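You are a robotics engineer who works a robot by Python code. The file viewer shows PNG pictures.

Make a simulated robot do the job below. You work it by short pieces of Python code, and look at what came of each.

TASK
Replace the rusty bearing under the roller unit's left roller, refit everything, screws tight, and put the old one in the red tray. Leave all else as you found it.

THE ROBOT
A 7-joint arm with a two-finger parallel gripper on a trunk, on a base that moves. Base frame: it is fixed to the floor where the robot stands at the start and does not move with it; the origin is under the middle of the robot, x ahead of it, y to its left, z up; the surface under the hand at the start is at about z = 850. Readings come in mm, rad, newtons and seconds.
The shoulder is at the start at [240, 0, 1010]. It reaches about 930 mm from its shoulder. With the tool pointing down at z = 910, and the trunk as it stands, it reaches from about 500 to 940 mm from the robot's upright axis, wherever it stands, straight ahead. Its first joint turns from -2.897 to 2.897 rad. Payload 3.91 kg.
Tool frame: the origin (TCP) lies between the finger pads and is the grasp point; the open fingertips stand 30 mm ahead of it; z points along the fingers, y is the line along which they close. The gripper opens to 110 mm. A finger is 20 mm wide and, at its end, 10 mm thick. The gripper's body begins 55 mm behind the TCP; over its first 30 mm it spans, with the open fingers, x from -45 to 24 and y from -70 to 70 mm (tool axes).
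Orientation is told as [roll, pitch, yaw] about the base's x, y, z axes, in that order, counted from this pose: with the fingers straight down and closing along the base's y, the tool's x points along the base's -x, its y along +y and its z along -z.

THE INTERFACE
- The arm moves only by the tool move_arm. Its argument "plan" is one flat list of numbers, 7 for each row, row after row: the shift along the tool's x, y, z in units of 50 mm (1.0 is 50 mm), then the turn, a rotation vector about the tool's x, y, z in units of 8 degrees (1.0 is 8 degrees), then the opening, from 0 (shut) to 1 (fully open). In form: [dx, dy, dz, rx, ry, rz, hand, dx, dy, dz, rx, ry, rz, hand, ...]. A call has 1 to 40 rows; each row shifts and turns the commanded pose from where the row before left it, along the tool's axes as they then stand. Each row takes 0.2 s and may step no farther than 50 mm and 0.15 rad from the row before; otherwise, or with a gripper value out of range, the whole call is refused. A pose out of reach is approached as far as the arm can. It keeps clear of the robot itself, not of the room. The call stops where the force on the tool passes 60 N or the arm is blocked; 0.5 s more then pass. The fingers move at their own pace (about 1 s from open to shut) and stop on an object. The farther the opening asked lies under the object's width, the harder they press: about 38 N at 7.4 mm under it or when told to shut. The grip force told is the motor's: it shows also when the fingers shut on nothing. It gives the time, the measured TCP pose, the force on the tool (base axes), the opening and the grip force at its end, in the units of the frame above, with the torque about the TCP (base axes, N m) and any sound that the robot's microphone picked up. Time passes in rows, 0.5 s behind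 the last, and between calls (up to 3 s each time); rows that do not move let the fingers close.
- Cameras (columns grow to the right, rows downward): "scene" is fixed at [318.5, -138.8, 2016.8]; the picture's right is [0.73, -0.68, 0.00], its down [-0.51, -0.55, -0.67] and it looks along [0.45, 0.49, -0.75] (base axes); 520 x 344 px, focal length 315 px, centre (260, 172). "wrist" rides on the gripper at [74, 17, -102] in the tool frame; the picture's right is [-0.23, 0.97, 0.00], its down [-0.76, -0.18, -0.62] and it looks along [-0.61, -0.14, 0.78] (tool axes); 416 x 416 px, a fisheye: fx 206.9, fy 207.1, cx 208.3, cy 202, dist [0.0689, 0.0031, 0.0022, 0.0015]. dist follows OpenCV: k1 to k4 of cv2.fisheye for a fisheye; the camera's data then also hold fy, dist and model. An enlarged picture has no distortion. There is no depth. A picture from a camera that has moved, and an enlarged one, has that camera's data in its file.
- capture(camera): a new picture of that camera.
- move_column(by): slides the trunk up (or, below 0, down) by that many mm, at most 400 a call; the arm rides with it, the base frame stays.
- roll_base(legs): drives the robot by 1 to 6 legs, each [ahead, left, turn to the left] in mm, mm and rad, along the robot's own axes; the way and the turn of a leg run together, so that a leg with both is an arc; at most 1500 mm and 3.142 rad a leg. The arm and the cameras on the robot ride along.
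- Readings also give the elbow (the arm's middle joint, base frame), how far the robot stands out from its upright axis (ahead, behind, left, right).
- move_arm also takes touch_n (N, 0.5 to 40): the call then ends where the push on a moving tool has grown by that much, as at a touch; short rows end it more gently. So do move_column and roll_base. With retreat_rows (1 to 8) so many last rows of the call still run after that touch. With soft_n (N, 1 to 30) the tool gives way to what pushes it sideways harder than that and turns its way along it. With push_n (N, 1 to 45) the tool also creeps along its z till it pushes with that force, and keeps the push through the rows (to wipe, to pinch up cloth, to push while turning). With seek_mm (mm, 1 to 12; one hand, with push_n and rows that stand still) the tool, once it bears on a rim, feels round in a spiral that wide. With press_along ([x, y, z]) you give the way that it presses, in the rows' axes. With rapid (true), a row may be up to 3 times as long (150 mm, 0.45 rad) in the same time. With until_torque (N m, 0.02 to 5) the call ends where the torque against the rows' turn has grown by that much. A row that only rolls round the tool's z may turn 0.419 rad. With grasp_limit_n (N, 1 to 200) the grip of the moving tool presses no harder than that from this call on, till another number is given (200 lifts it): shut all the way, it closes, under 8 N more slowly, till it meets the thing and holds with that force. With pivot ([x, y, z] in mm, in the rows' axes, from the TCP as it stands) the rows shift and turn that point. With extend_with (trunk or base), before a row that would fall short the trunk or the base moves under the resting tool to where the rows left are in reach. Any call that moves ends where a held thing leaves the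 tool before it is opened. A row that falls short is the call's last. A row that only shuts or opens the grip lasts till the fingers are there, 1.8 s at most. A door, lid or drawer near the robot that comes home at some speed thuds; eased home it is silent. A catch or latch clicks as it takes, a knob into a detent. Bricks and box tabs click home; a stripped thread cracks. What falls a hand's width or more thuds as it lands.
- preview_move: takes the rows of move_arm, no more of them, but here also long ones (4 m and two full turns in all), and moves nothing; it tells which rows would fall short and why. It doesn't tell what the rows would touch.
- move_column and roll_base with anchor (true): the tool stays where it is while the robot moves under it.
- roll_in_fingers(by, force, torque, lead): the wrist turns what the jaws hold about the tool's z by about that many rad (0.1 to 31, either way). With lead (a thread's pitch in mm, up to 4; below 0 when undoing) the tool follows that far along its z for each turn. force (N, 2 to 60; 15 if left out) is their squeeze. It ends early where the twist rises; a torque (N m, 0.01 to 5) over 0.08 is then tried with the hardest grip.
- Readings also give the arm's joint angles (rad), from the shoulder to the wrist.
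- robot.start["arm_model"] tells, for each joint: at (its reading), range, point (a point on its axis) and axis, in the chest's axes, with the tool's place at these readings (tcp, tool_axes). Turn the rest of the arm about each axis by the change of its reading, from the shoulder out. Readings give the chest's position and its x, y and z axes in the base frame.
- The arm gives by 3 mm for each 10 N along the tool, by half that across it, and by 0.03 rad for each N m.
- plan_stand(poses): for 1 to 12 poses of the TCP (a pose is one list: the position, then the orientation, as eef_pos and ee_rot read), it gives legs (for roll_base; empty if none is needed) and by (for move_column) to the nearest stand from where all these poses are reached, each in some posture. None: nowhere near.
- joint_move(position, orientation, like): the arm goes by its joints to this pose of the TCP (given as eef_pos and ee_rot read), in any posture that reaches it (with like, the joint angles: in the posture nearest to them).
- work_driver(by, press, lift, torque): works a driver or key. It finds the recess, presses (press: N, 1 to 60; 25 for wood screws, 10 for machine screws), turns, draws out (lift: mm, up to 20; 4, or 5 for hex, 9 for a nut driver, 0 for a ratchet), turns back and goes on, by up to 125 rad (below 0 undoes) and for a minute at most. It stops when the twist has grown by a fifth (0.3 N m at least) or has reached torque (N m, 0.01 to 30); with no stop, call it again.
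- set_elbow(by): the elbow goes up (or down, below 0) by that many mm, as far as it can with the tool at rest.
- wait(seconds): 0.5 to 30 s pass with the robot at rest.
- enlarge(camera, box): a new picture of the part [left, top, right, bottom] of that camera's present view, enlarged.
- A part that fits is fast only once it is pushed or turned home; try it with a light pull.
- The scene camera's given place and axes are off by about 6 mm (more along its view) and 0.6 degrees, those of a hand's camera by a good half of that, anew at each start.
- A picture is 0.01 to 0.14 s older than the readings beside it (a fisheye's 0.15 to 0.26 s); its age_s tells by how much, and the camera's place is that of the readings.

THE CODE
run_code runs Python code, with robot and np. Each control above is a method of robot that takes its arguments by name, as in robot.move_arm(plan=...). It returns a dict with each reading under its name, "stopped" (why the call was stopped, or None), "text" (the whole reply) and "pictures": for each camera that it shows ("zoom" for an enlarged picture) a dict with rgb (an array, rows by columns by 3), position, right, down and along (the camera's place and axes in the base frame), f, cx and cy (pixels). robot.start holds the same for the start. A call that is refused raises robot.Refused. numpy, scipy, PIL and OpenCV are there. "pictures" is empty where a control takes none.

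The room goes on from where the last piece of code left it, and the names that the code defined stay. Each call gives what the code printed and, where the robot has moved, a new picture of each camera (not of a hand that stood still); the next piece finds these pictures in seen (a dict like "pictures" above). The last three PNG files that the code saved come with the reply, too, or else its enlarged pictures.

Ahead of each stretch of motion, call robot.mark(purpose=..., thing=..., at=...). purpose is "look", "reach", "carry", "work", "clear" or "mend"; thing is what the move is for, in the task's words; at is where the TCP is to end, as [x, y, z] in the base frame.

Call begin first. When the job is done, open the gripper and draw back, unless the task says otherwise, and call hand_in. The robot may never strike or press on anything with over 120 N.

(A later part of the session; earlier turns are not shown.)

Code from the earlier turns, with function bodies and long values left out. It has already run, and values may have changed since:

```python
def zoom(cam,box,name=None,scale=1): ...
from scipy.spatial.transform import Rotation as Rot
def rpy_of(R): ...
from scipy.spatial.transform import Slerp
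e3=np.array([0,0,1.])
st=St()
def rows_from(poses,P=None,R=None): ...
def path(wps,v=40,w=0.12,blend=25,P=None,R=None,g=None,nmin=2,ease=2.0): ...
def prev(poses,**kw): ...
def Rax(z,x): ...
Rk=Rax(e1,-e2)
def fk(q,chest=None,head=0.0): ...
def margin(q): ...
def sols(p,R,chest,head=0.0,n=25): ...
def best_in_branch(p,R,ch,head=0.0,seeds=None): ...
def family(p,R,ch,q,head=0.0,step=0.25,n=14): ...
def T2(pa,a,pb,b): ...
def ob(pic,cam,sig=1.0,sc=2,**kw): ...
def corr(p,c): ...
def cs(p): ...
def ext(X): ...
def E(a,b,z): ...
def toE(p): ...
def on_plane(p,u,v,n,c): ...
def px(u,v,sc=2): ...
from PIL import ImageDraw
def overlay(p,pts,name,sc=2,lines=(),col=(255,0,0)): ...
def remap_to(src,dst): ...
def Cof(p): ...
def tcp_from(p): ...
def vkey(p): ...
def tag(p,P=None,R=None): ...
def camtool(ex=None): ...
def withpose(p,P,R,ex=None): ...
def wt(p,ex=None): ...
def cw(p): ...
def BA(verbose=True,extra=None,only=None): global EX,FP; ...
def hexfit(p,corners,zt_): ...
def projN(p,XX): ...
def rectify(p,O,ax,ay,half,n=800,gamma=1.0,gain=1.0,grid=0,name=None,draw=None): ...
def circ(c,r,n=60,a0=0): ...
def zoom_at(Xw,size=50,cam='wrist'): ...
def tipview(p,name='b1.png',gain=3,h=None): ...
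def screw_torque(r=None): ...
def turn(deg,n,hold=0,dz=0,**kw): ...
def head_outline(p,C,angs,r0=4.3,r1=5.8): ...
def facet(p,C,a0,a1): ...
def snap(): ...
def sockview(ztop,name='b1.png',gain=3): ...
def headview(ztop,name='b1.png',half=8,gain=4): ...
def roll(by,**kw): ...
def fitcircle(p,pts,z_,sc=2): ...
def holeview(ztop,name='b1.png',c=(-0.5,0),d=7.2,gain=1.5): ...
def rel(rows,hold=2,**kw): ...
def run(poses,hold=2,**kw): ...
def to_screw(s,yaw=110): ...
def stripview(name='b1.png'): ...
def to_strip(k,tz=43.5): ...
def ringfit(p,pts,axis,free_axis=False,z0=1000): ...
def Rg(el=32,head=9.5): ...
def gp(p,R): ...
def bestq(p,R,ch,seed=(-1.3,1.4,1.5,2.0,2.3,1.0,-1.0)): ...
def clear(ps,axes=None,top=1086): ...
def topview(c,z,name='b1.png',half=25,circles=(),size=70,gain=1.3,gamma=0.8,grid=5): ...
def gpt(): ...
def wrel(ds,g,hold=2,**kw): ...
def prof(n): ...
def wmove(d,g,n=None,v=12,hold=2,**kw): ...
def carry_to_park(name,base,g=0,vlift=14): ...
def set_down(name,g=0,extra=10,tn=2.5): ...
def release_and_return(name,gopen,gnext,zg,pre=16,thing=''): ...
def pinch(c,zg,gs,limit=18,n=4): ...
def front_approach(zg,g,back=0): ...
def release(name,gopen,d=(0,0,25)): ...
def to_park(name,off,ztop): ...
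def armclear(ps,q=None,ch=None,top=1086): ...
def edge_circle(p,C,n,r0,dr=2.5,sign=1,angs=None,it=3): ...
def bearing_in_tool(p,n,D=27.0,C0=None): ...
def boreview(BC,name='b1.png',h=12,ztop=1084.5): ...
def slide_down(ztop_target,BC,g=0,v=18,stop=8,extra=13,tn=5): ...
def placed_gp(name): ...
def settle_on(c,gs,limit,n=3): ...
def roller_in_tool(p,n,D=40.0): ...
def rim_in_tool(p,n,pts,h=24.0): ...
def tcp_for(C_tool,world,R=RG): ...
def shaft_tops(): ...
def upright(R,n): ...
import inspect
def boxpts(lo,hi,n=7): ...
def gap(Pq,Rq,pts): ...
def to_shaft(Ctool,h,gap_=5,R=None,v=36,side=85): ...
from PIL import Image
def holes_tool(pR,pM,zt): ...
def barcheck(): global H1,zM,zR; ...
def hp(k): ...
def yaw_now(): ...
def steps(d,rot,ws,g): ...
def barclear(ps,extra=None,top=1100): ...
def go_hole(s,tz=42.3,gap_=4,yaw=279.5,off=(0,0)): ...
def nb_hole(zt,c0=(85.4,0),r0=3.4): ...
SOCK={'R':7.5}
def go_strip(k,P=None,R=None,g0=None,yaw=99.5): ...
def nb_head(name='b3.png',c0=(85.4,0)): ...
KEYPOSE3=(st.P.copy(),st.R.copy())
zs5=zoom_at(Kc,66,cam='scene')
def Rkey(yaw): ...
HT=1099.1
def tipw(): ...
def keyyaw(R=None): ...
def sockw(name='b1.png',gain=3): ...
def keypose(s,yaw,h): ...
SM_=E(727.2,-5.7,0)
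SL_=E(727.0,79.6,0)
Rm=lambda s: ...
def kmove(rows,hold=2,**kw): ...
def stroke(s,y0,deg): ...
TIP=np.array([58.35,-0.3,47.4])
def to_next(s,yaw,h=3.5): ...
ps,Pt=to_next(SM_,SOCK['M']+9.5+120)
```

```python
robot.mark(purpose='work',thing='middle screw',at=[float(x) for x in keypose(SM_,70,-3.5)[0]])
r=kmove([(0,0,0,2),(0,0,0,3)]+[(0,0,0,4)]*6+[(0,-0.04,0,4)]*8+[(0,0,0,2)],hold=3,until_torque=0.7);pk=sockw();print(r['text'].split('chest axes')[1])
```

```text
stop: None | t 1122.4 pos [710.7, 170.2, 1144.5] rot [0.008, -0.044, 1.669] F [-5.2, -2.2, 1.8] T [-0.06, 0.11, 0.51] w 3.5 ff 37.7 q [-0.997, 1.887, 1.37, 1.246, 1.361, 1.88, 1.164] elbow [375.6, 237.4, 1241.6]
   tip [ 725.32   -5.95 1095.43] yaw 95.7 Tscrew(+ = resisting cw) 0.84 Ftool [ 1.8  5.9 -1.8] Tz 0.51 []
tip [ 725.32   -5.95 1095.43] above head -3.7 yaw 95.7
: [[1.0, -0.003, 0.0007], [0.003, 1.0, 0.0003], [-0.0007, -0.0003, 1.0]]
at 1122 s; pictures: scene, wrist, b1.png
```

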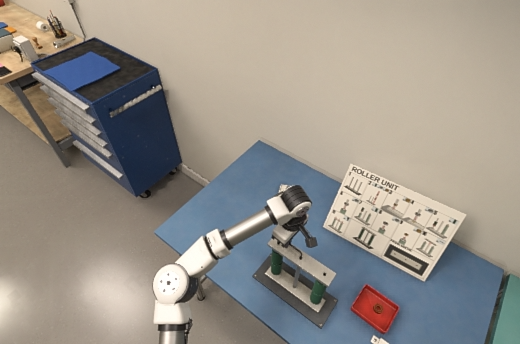

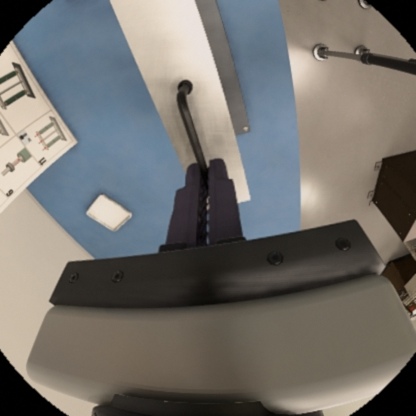

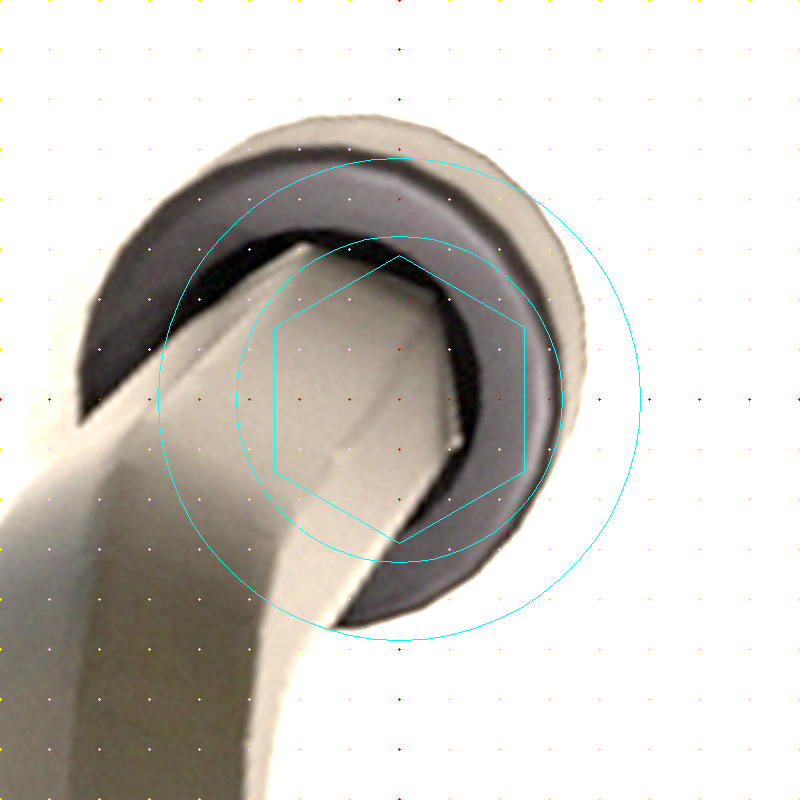

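```python
r=kmove([(0,-0.05,0,2)]+[(0,-0.05,0,4)]*4+[(0,-0.05,0,2)],hold=3,until_torque=0.3);pk=sockw();print(r['text'].split('chest axes')[1])
```

```text
stop: None | t 1124.3 pos [729.3, 169.6, 1144.9] rot [0.015, -0.04, 1.321] F [-8.7, -0.5, 2.2] T [0.1, 0.2, 0.57] w 3.9 ff 37.9 q [-0.935, 1.876, 1.375, 1.157, 1.4, 1.883, 1.546] elbow [394.0, 225.1, 1236.1]
   tip [ 724.55   -4.79 1095.62] yaw 75.7 Tscrew(+ = resisting cw) 1.12 Ftool [ 2.9  9.7 -1.5] Tz 0.57 []
tip [ 724.55   -4.79 1095.62] above head -3.5 yaw 75.7
: [[1.0, -0.003, 0.0011], [0.003, 1.0, 0.0002], [-0.0011, -0.0002, 1.0]]
at 1124 s; pictures: scene, wrist, b1.png
```

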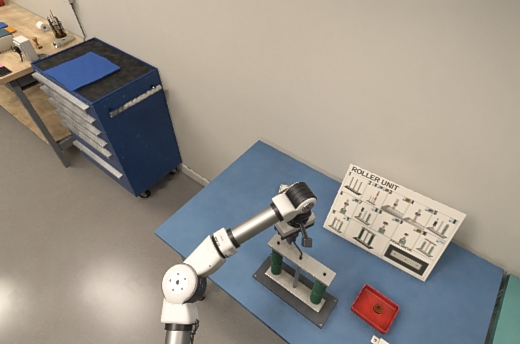

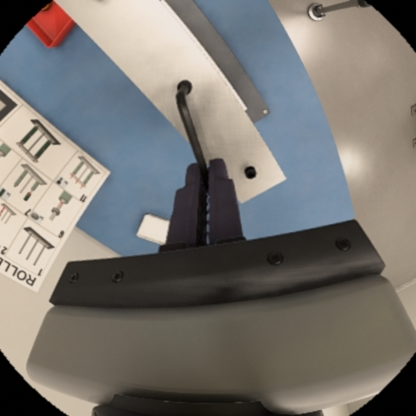

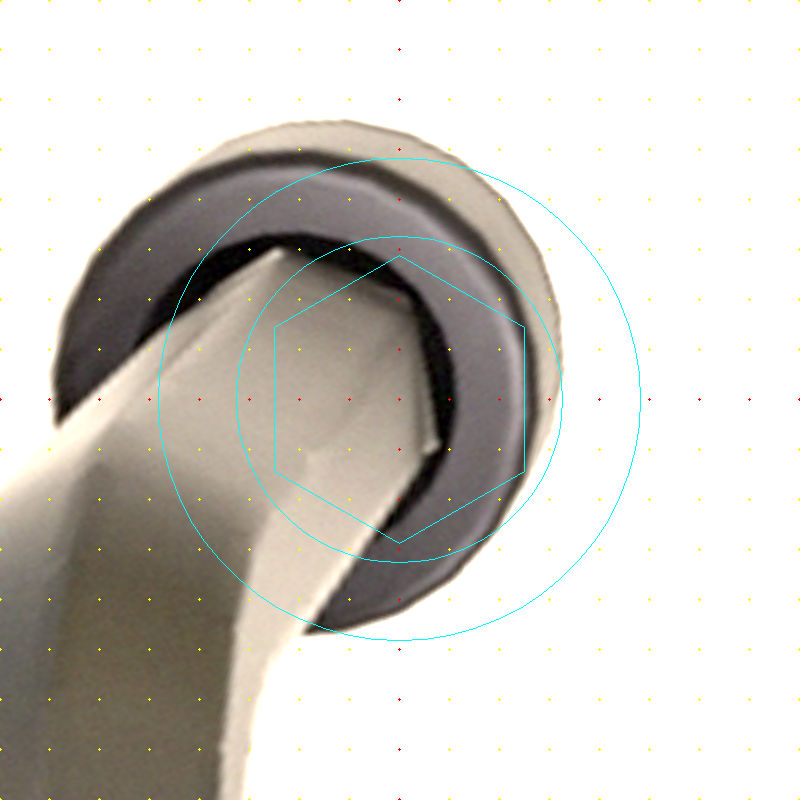

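```python
r=kmove([(0.15,0.3,0,-2.8),(0.15,0.3,-0.3,-2.8)],hold=2)
F_=np.array(r.get('mean force',r['force']))
ps,Pt=to_next(SL_,SOCK['L']+9.5+120)
pv=prev(ps+stroke(SL_,140,95))
if 'every row' in pv['text'] and np.linalg.norm(F_[:2])<3.5 and abs(r['wrist_torque'][2])<0.2:
    robot.mark(purpose='carry',thing='hex key to the left screw',at=[float(x) for x in Pt-e3*7])
    r=run(ps,hold=3);snap();print(np.round(Rot.from_matrix(ps[-1][1].T@st.R).as_rotvec(degrees=True),2))
pk=sockw()
```

```text
stop: None | t 1125.2 pos [726.9, 169.2, 1144.7] rot [0.006, -0.042, 1.4] F [-0.3, -0.6, 0.5] T [-0.02, 0.03, -0.05] w 3.9 ff 38.1 q [-0.951, 1.88, 1.372, 1.18, 1.391, 1.878, 1.457] elbow [388.8, 231.0, 1236.7]
   tip [ 726.79   -5.36 1094.99] yaw 80.2 Tscrew(+ = resisting cw) 0.01 Ftool [ 0.5  1.1 -0.6] Tz -0.05 []
every row is in reach
stop: None | t 1128.9 pos [659.5, 235.2, 1152.6] rot [-0.002, -0.039, 2.446] F [0.3, -0.5, -0.6] T [-0.01, -0.02, 0.02] w 3.8 ff 37.7 q [-1.187, 1.923, 1.375, 1.319, 1.286, 1.869, 0.489] elbow [323.4, 268.7, 1251.7]
[ 0.05  0.08 -0.11]
tip [ 727.3    80.25 1103.73] above head 4.6 yaw 140.2
at 1129 s; pictures: scene, wrist, b1.png
```

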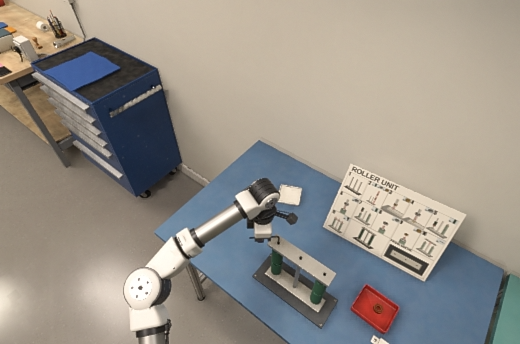

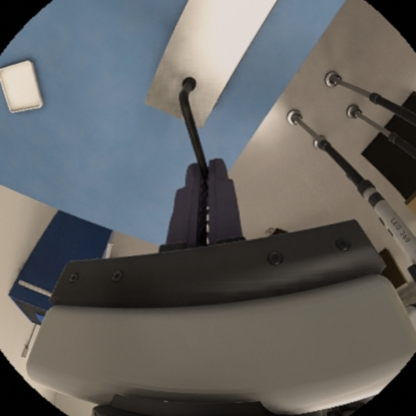

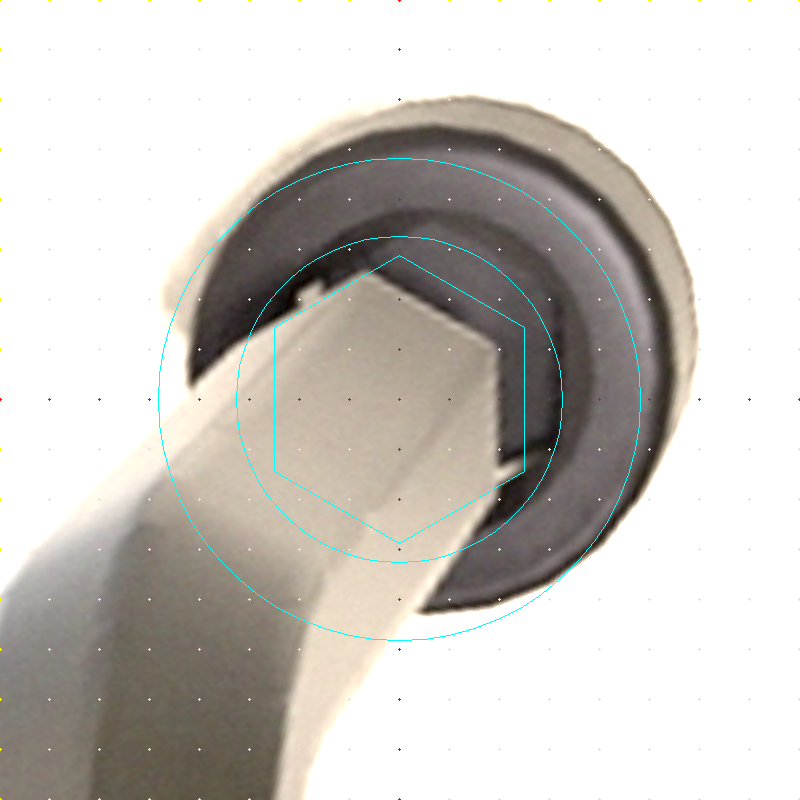

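```python
r=kmove([(0.42,0.67,1.5,0),(0,0,1.5,0)]+[(0,0,1.1,0)]*6,hold=2,touch_n=3.5);pk=sockw()
```

```text
stop: stopped in row 6: the force on the tool changed by as much as was asked; the commanded pose now lies on the row's line, as far along as the tool got | t 1130.7 pos [659.6, 232.8, 1147.2] rot [-0.002, -0.04, 2.446] F [-0.5, 1.4, -0.4] T [0.08, 0.05, -0.01] w 3.8 ff 38.1 q [-1.189, 1.918, 1.381, 1.332, 1.29, 1.862, 0.482] elbow [320.3, 272.0, 1247.6]
   tip [ 726.55   78.31 1098.04] yaw 140.2 Tscrew(+ = resisting cw) -0.05 Ftool [-1.3 -0.8  0.5] Tz -0.01 []
tip [ 726.55   78.31 1098.04] above head -1.1 yaw 140.2
at 1131 s; pictures: scene, wrist, b1.png
```

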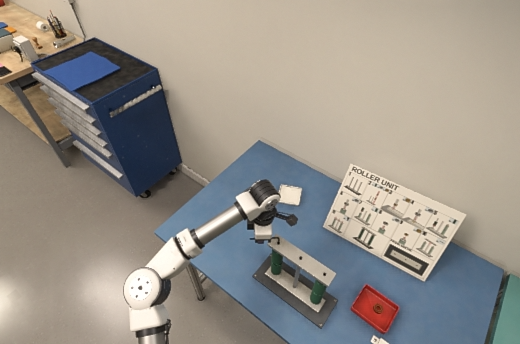

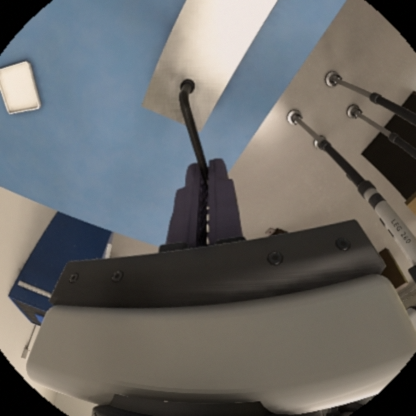

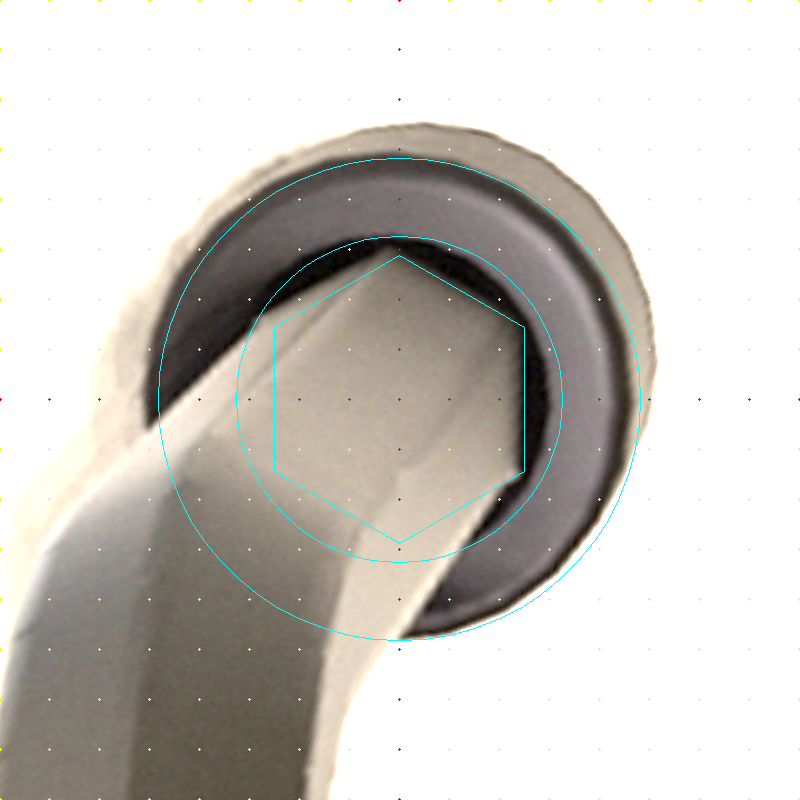

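```python
r=kmove([(-0.2,-0.15,0.6,0)]+[(0,0,0.7,0)]*4,hold=2,touch_n=4);pk=sockw()
```

```text
stop: None | t 1132.2 pos [660.6, 233.9, 1144.0] rot [0.0, -0.036, 2.447] F [-1.1, 1.1, 1.9] T [0.0, -0.07, 0.01] w 3.8 ff 37.9 q [-1.194, 1.913, 1.381, 1.339, 1.29, 1.857, 0.48] elbow [321.3, 271.1, 1246.5]
   tip [ 727.48   79.01 1095.14] yaw 140.2 Tscrew(+ = resisting cw) -0.00 Ftool [-0.  -0.3 -1.3] Tz 0.01 []
tip [ 727.48   79.01 1095.14] above head -4.0 yaw 140.2
at 1132 s; pictures: scene, wrist, b1.png
```

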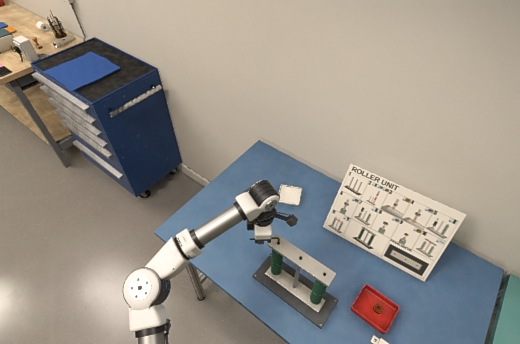

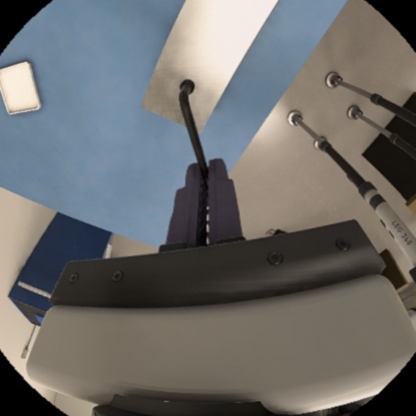

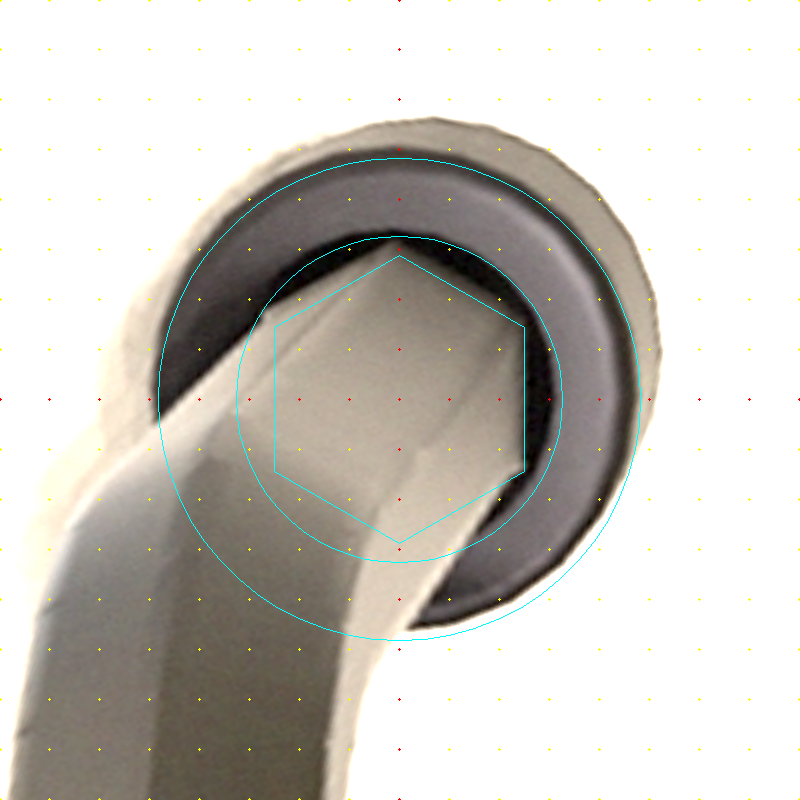

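```python
robot.mark(purpose='work',thing='left screw',at=[float(x) for x in keypose(SL_,54,-3.5)[0]])
r=kmove([(0,0,0,2),(0,0,0,3)]+[(0,0,0,4)]*6+[(0,-0.045,0,4)]*13+[(0,0,0,3),(0,0,0,2)],hold=3,until_torque=0.75);pk=sockw();print(r['text'].split('chest axes')[1])
```

```text
stop: None | t 1140.7 pos [733.8, 246.2, 1145.0] rot [0.003, -0.039, 0.966] F [-6.5, 0.7, 2.8] T [0.14, 0.13, 0.58] w 4.0 ff 38.0 q [-0.963, 1.869, 1.389, 0.988, 1.449, 1.866, 2.105] elbow [387.6, 233.3, 1233.1]
   tip [ 725.03   81.3  1095.61] yaw 55.4 Tscrew(+ = resisting cw) 0.93 Ftool [ 3.6  6.2 -2. ] Tz 0.58 []
tip [ 725.03   81.3  1095.61] above head -3.5 yaw 55.4
: [[1.0, -0.003, 0.0008], [0.003, 1.0, 0.0], [-0.0008, 0.0, 1.0]]
at 1141 s; pictures: scene, wrist, b1.png
```

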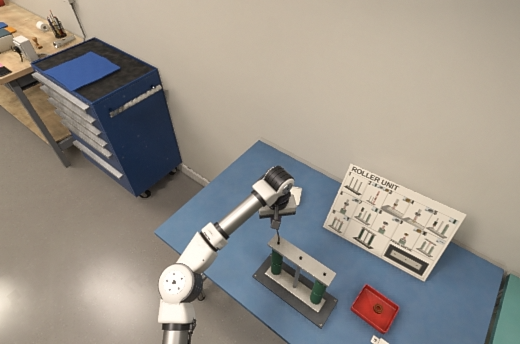

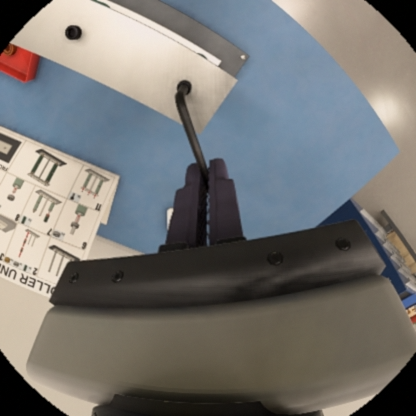

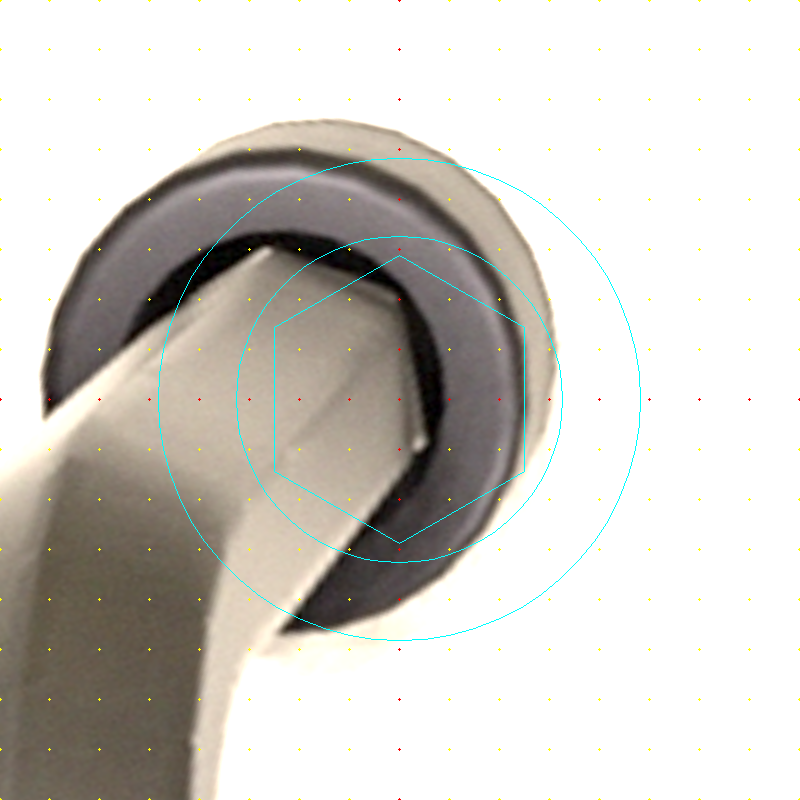

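```python
r=kmove([(0,-0.1,0,2),(0,-0.1,0,4),(0,-0.1,0,4),(0,-0.1,0,2)],hold=3,until_torque=0.3);print(r['text'].split('chest axes')[1])
Ft_=st.R.T@np.array(r.get('mean force',r['force']))
r=kmove([(Ft_[0]*0.06,0.35,0,-2.8),(Ft_[0]*0.06,0.35,-0.3,-2.8)],hold=2);pk=sockw()
```

```text
stop: None | t 1142.2 pos [742.0, 238.3, 1144.8] rot [0.006, -0.041, 0.76] F [-9.0, 2.5, 1.0] T [0.17, 0.09, 0.64] w 4.1 ff 38.2 q [-0.93, 1.868, 1.391, 0.958, 1.459, 1.864, 2.311] elbow [393.0, 224.0, 1235.2]
   tip [ 725.16   81.87 1095.12] yaw 43.5 Tscrew(+ = resisting cw) 1.15 Ftool [ 3.4  9.  -2.1] Tz 0.64 []
: [[1.0, -0.0029, 0.0009], [0.0029, 1.0, -0.0002], [-0.0009, 0.0003, 1.0]]
stop: None | t 1143.1 pos [741.9, 240.3, 1145.5] rot [-0.006, -0.042, 0.832] F [1.7, 2.2, 2.9] T [0.02, 0.02, 0.04] w 3.7 ff 38.0 q [-0.944, 1.868, 1.386, 0.972, 1.45, 1.857, 2.238] elbow [393.5, 229.9, 1233.8]
   tip [ 727.52   79.77 1096.12] yaw 47.6 Tscrew(+ = resisting cw) 0.06 Ftool [-3.3  0.4 -3.6] Tz 0.04 []
tip [ 727.52   79.77 1096.12] above head -3.0 yaw 47.6
at 1143 s; pictures: scene, wrist, b1.png
```

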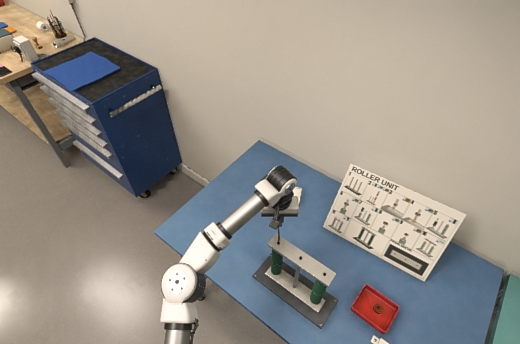

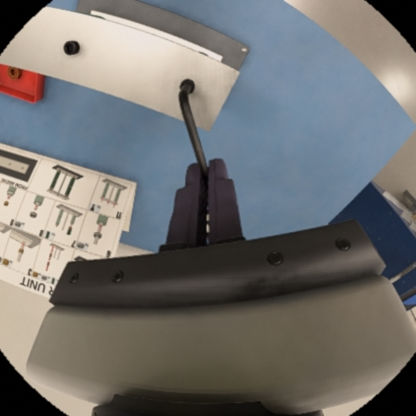

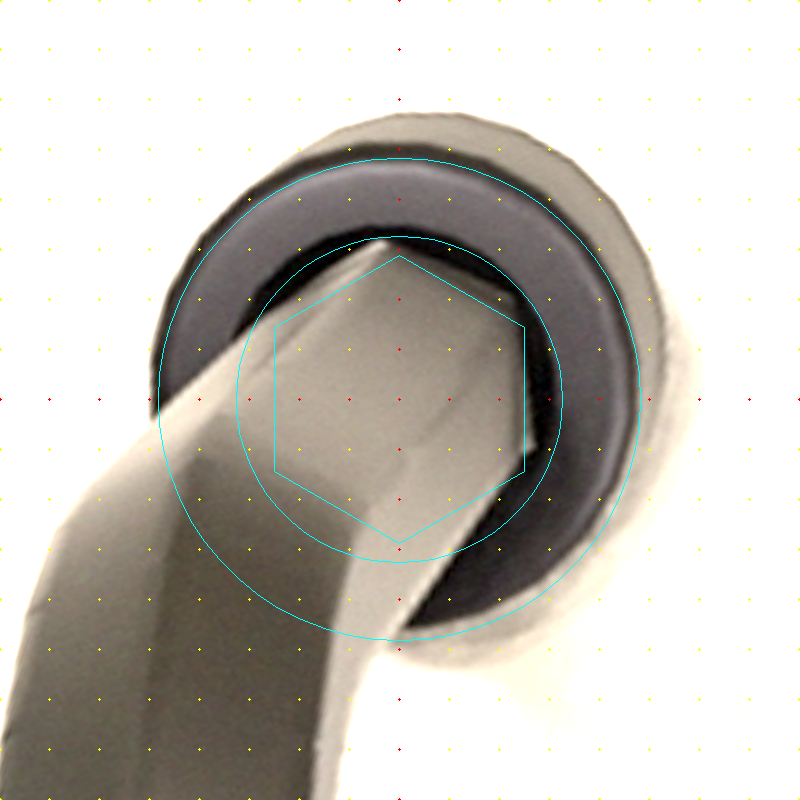

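```python
P_,R_=st.P.copy(),st.R.copy();dx_=R_[:,0]*-0.4
lift_=[(P_+dx_+e3*1.0,R_,0),(P_+dx_+e3*4,R_,0),(P_+dx_+e3*10,R_,0)]
sl_=Slerp([0,1],Rot.from_matrix([R_,Rk]));Rm=lambda s:sl_([s]).as_matrix()[0]
KUP=KEYPOSE3[0]+e3*390
ps=lift_+path([(P_+E(-5,-10,45),Rm(.05),0),(E(700,-40,1225),Rm(.45),0),(KUP,Rk,0)],P=lift_[-1][0],R=R_,g=0,v=36,w=.13,blend=45,ease=2.5)
bc_=barclear(ps,[TIP,[-36,0,17]],top=1099.3);print(len(ps),bc_,armclear(ps,top=1100));pv=prev(ps)
if 'every row' in pv['text'] and min(bc_[4:])>=12:
    robot.mark(purpose='carry',thing='hex key to its block',at=[float(x) for x in KEYPOSE3[0]])
    r=run(ps,hold=2);snap();print(toE(st.P),np.round(Rot.from_matrix(Rk.T@st.R).as_rotvec(degrees=True),2),r['chest position'])
    pp_,Rt_,pts_,axs_=fk(np.array(r['joint angles']),r['chest position'],0.0);print([np.round(toE(q_)).tolist() for q_ in pts_])
    p_=zoom('scene',[255,222,345,312],'b2.png',2)
    Kc=st.P+st.R@np.array([25,0,25.]);zs6=zoom_at(Kc,66,cam='scene');Kc=st.P+st.R@np.array([25,-2.5,25.])
    rectify(cs(zs6),Kc,st.R[:,0],st.R[:,2],50,gain=1.3,gamma=0.8,grid=5,name='b1.png',draw=[np.array([(-35,-9.3),(32.9,-9.3),(32.9,24.7)])])
```

```text
20 [0, 0, 6, 13, 27, 38, 48, 54, 61, 70, 77, 82, 89, 96, 107, 122, 144, 162, 174, 179] ([140, 143, 149, 156, 168, 178, 186, 190, 194, 197, 204, 210, 214, 221, 233, 248, 266, 281, 291, 295], array([-0.78,  2.03,  1.29,  2.32,  2.6 ,  1.74, -0.12]), np.float64(0.0), np.float64(0.14), array([ 413.42,  172.38, 1287.91]))
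every row is in reach
stop: stopped in row 8: the held thing left the tool; the commanded pose is now the measured one | t 1145.1 pos [733.1, 210.1, 1192.1] rot [-0.167, -0.115, 0.923] F [0.2, 0.6, 0.0] T [-0.03, 0.01, 0.02] w 0.0 ff 28.9 q [-1.047, 1.902, 1.274, 1.162, 1.398, 1.763, 2.028] elbow [360.6, 248.2, 1250.0]
[ 757.88   86.32 1192.42] [-72.96  33.94  37.47] [63.2, -28.3, 1121.0]
[[156.0, -55.0, 1221.0], [156.0, -55.0, 1121.0], [221.0, 24.0, 1156.0], [397.0, 184.0, 1248.0], [506.0, 178.0, 1299.0], [717.0, 96.0, 1392.0], [730.0, 93.0, 1324.0]]
at 1145 s; pictures: scene, wrist, b2.png, b1.png
```

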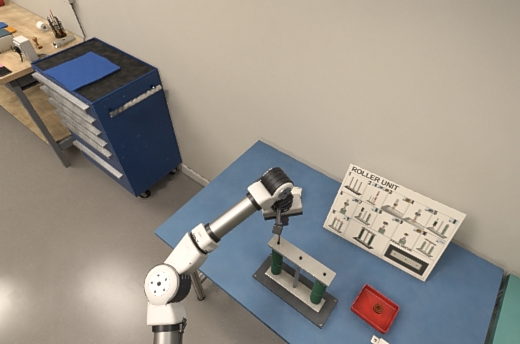

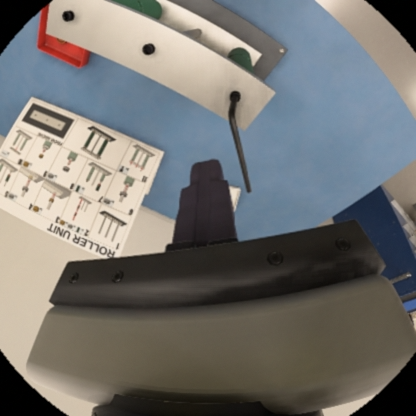

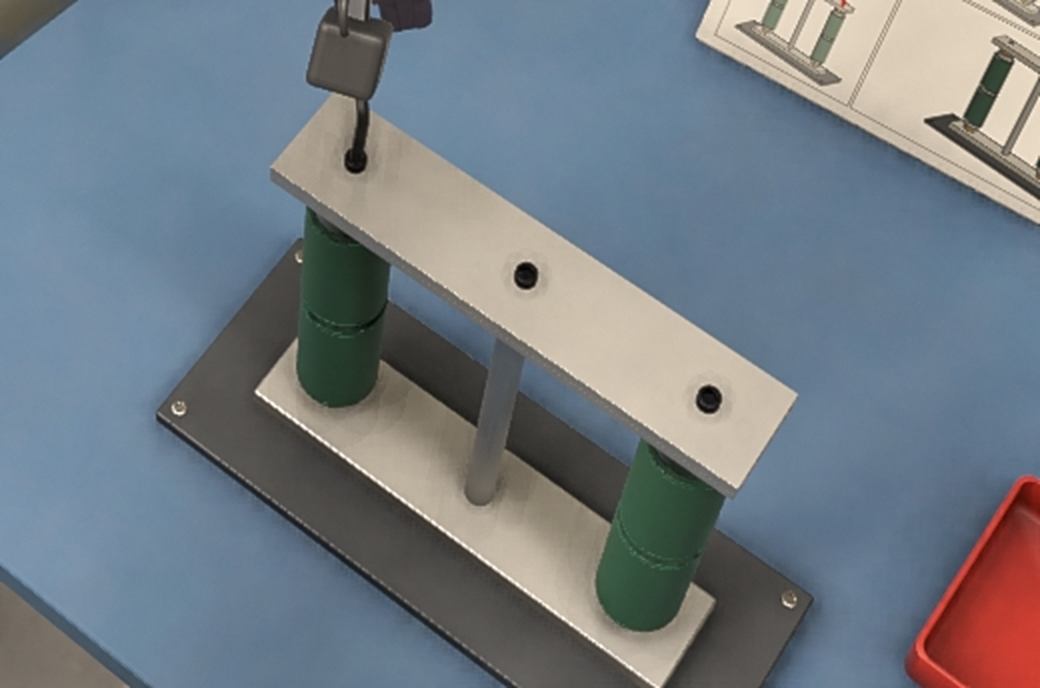

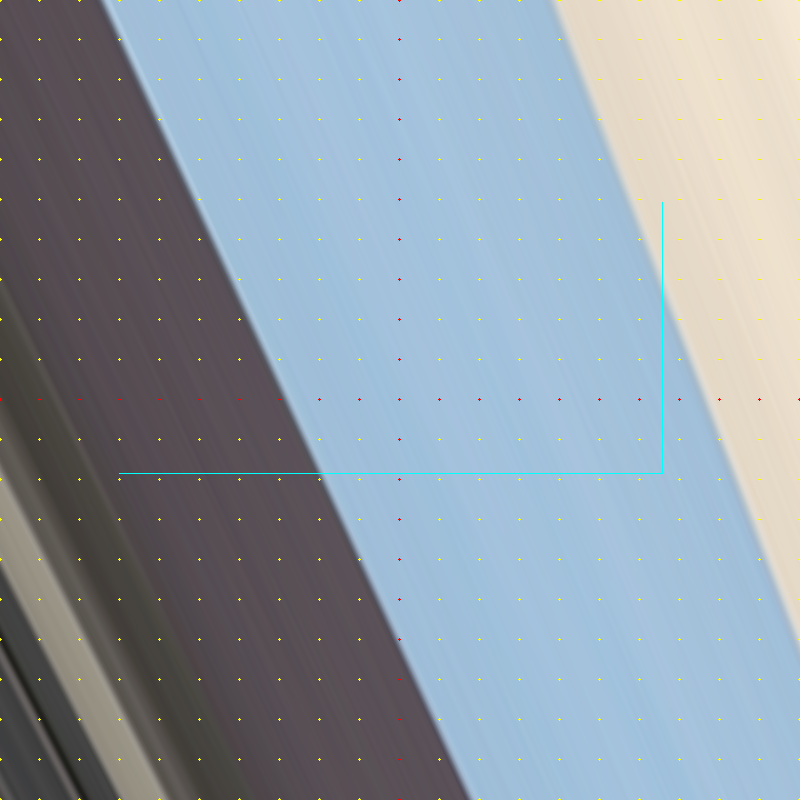

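```python
print(r['text'].split('chest axes')[1])
zk14=zoom('wrist',[185,80,305,200],'b2.png',2)
S_L=np.array([SL_[0],SL_[1],1128.8]);hd_=np.array([np.cos(np.radians(47.6)),np.sin(np.radians(47.6)),0]);sd_=np.cross(e3,hd_)
rectify(cw(zk14),S_L+hd_*45,hd_,sd_,56,gain=1.6,gamma=0.8,grid=5,name='b1.png',draw=[np.array([(-45,0),(50,0)]),circ((-45,0),2.9)])
zk15=zoom('wrist',[220,82,250,112],'b3.png',2)
```

```text
: [[1.0, -0.0031, -0.0003], [0.0031, 1.0, 0.0], [0.0003, 0.0, 1.0]]
stopped in row 8: the held thing left the tool; the commanded pose is now the measured one
at 1145 s; pictures: b2.png, b1.png, b3.png
```

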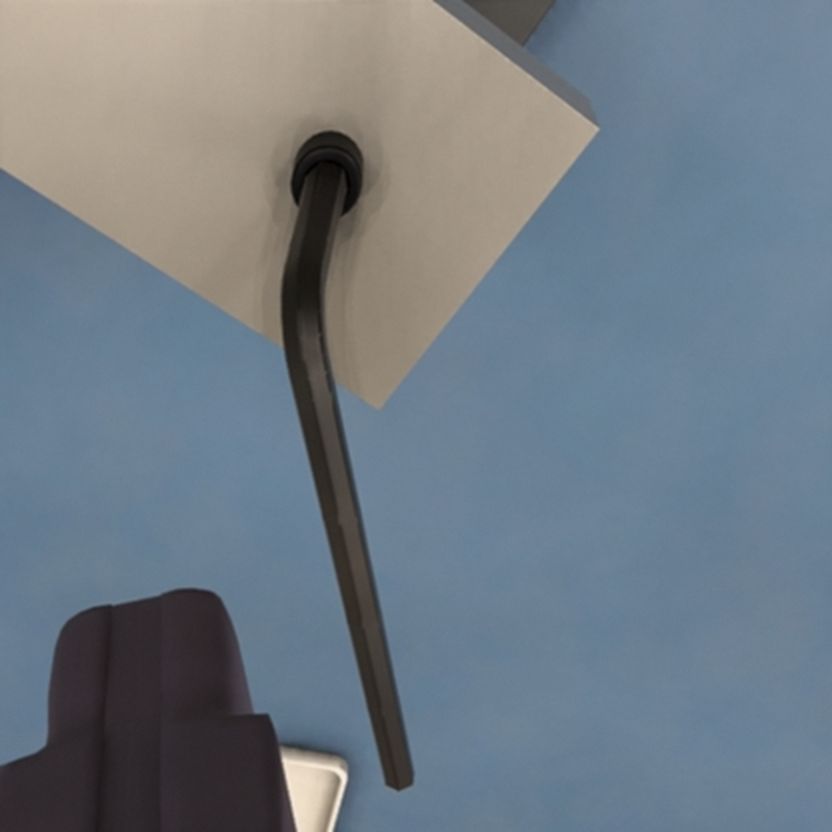

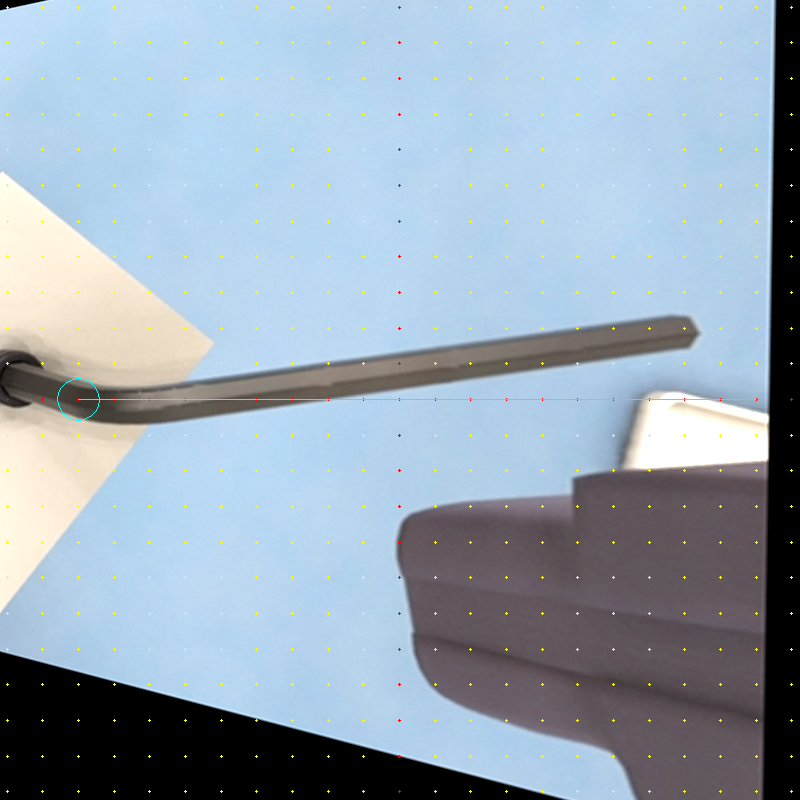

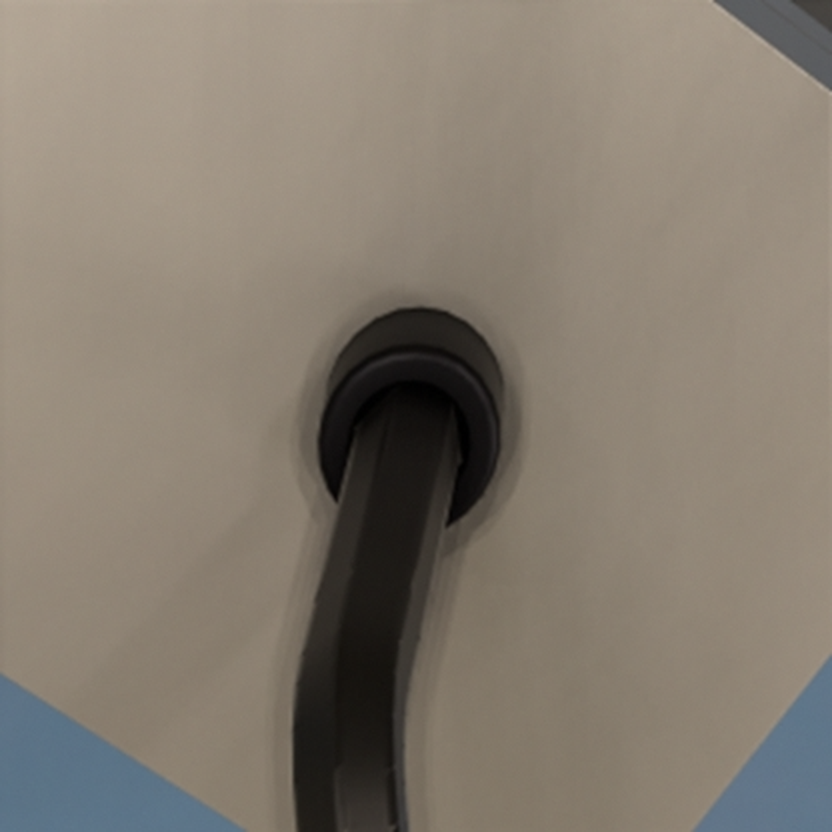

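```python
Rz_=Rk;Kc0=KUP+Rk@np.array([12,-2.5,25.])
rectify(cs(zs5),Kc0,Rk[:,0],Rk[:,2],56,gain=1.3,gamma=0.8,grid=5,name='b1.png')
zs7=zoom('scene',[262,214,298,250],'b2.png',2)
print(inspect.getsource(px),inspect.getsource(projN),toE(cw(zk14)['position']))
```

```text
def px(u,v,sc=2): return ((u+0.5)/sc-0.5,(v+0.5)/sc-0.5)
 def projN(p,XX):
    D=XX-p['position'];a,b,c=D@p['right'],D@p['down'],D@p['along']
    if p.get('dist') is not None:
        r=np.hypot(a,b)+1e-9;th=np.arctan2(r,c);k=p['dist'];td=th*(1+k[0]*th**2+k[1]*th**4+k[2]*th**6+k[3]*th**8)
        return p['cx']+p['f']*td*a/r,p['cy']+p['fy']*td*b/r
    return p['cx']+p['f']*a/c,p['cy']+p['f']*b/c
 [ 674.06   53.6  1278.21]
at 1145 s; pictures: b1.png, b2.png
```

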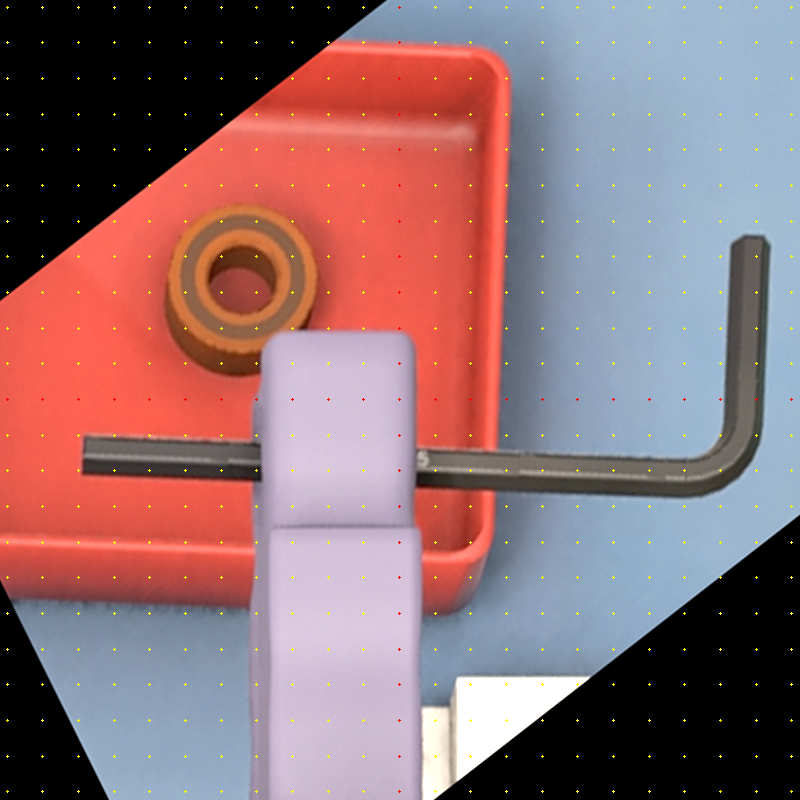

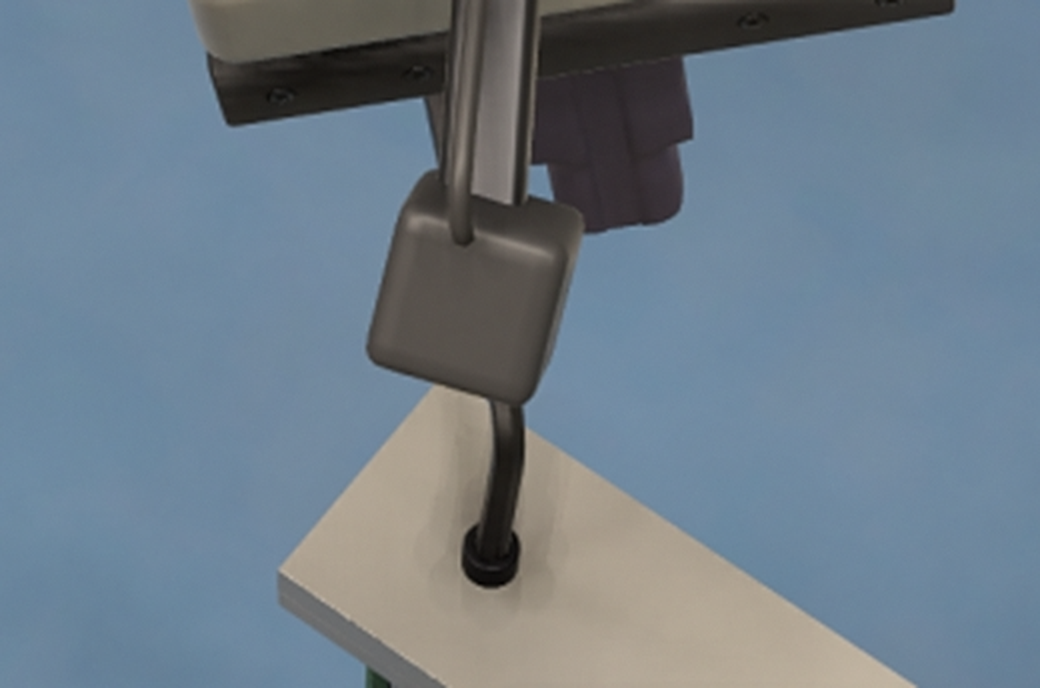

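```python
from scipy.optimize import least_squares
pw_=cw(zk14)
Hc=on_plane(pw_,*px(327,183),e3,HT);print('head',toE(Hc))
def keyline(psi,droop,roll_,H):
    Rr=Rot.from_euler('z',psi,degrees=True).as_matrix()@Rot.from_euler('y',droop,degrees=True).as_matrix()@Rot.from_euler('x',roll_,degrees=True).as_matrix()
    rb=7.5;L=[(0,0,z_) for z_ in np.linspace(0,33.6-rb,30)]+[(rb-rb*np.cos(t_),0,33.6-rb+rb*np.sin(t_)) for t_ in np.linspace(0,np.pi/2,15)]+[(x_,0,33.6) for x_ in np.linspace(rb,92.2,200)]
    return H-e3*2.0+(np.array(L)-[0,0,1.8])@Rr.T,Rr
obs=np.array([px(*q_) for q_ in [(361,600),(326,450),(311,380),(318,215),(310,255),(383,700)]]);endp=np.array(px(400,781))
def resid(x_):
    L,_=keyline(*x_,Hc);u_,v_=projN(pw_,L);U=np.c_[u_,v_]
    from scipy.interpolate import interp1d
    Ui=interp1d(np.arange(len(U)),U,axis=0)(np.linspace(0,len(U)-1,4000))
    return np.r_[[np.linalg.norm(Ui-o_,axis=1).min() for o_ in obs],U[-1]-endp]
sol=least_squares(resid,[54,5,0],diff_step=1e-2);print(sol.x,np.round(sol.fun,2))
L_,RK_=keyline(*sol.x,Hc)
def overlay(p_,cam,L,name):
    im=Image.fromarray(p_['rgb']).resize((p_['rgb'].shape[1]*2,p_['rgb'].shape[0]*2),Image.LANCZOS);d=ImageDraw.Draw(im);u_,v_=projN(cam,L);d.line([((a+.5)*2-.5,(b+.5)*2-.5) for a,b in zip(u_,v_)],fill=(0,255,255));im.save(name)
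overlay(zk14,pw_,L_,'b1.png');overlay(zs7,cs(zs7),L_,'b2.png');print(toE(L_[-1]))
```

```text
head [ 727.12   81.22 1099.1 ]
[54.45  7.32  5.87] [ 0.63  0.37  0.18  0.4   0.31  0.65 -0.27 -0.01]
[ 796.99  146.37 1116.73]
at 1145 s; pictures: b1.png, b2.png
```

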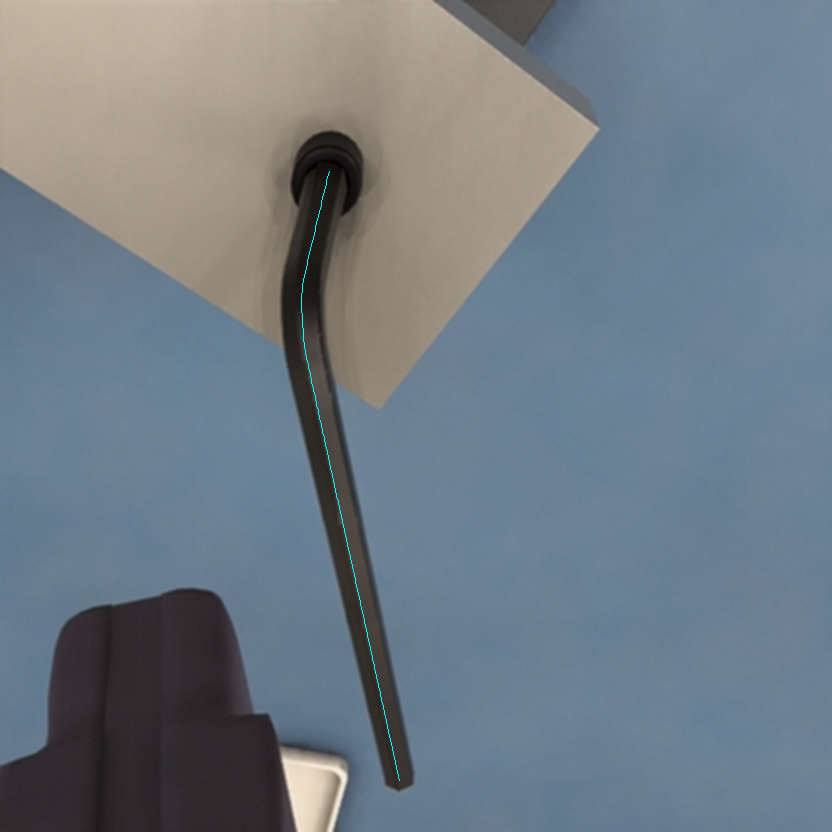

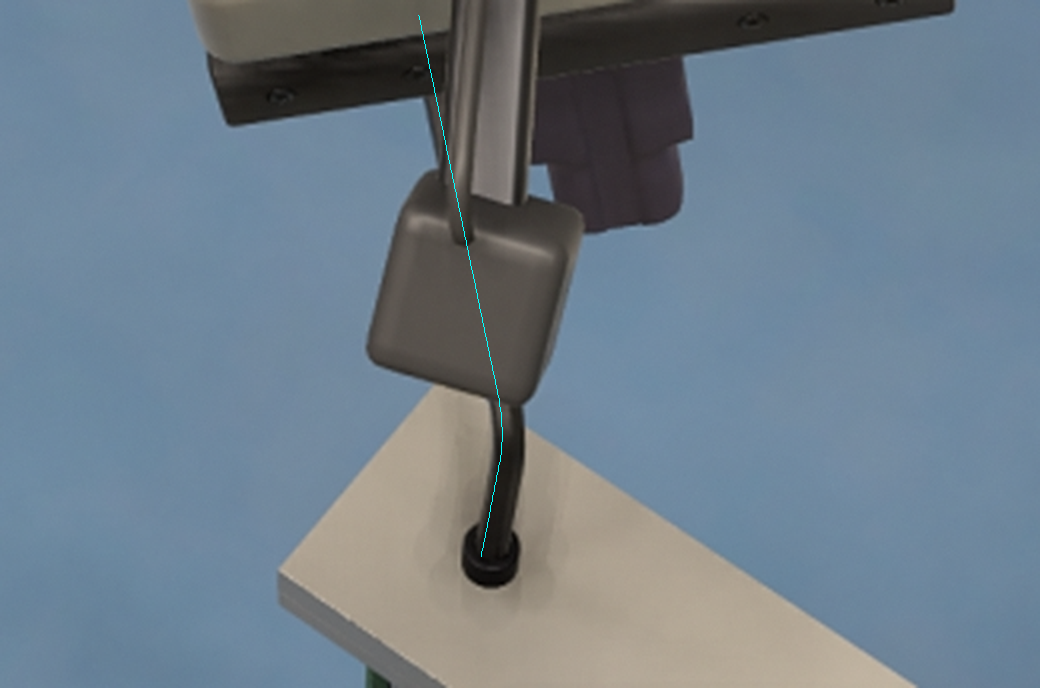

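```python
RH=RK_@np.diag([-1.,1,-1]);O_=L_[0]
PH=O_+RK_@np.array([57.5,0,33.6+16.5]);print(toE(PH),np.degrees(rpy_of(RH)))
hov=PH-RH[:,2]*21
ps=path([(hov-RH[:,2]*14,RH,.2),(hov,RH,.2)],v=14,w=.07,blend=10,ease=1.5)
tipsP=np.array([[x_,y_,30] for x_ in (-10,0,10) for y_ in (-20,-10,0,10,20)])
print([round(float(np.min(np.linalg.norm((p_+tipsP@R_.T)[:,None]-L_[None],axis=2))),1) for p_,R_,g_ in ps]);pv=prev(ps+[(PH,RH,.2)])
if 'every row' in pv['text']:
    robot.mark(purpose='mend',thing='hex key left in the left screw',at=[float(x) for x in PH])
    r=run(ps,hold=3);snap();print(toE(st.P),np.round(Rot.from_matrix(RH.T@st.R).as_rotvec(degrees=True),2))
    zk16=zoom('wrist',[140,60,290,210]);overlay(zk16,cw(zk16),L_,'b1.png')
    zs8=zoom('scene',[258,200,312,254]);overlay(zs8,cs(zs8),L_,'b2.png')
```

```text
[ 775.31  122.34 1137.43] [ 5.87  7.32 54.45]
[31.2, 29.9, 28.4, 26.2, 24.0, 17.9, 11.0, 7.5]
every row is in reach
stop: None | t 1148.5 pos [746.6, 251.7, 1156.9] rot [0.109, 0.125, 0.953] F [-0.4, -0.2, 0.1] T [-0.01, 0.02, 0.04] w 22.3 ff 0.1 q [-0.552, 2.056, 2.505, 0.361, 0.583, 1.922, 2.532] elbow [456.0, 126.8, 1262.8]
[ 777.72  124.4  1157.92] [-0.39 -0.12 -0.12]
at 1148 s; pictures: scene, wrist, b1.png, b2.png
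```

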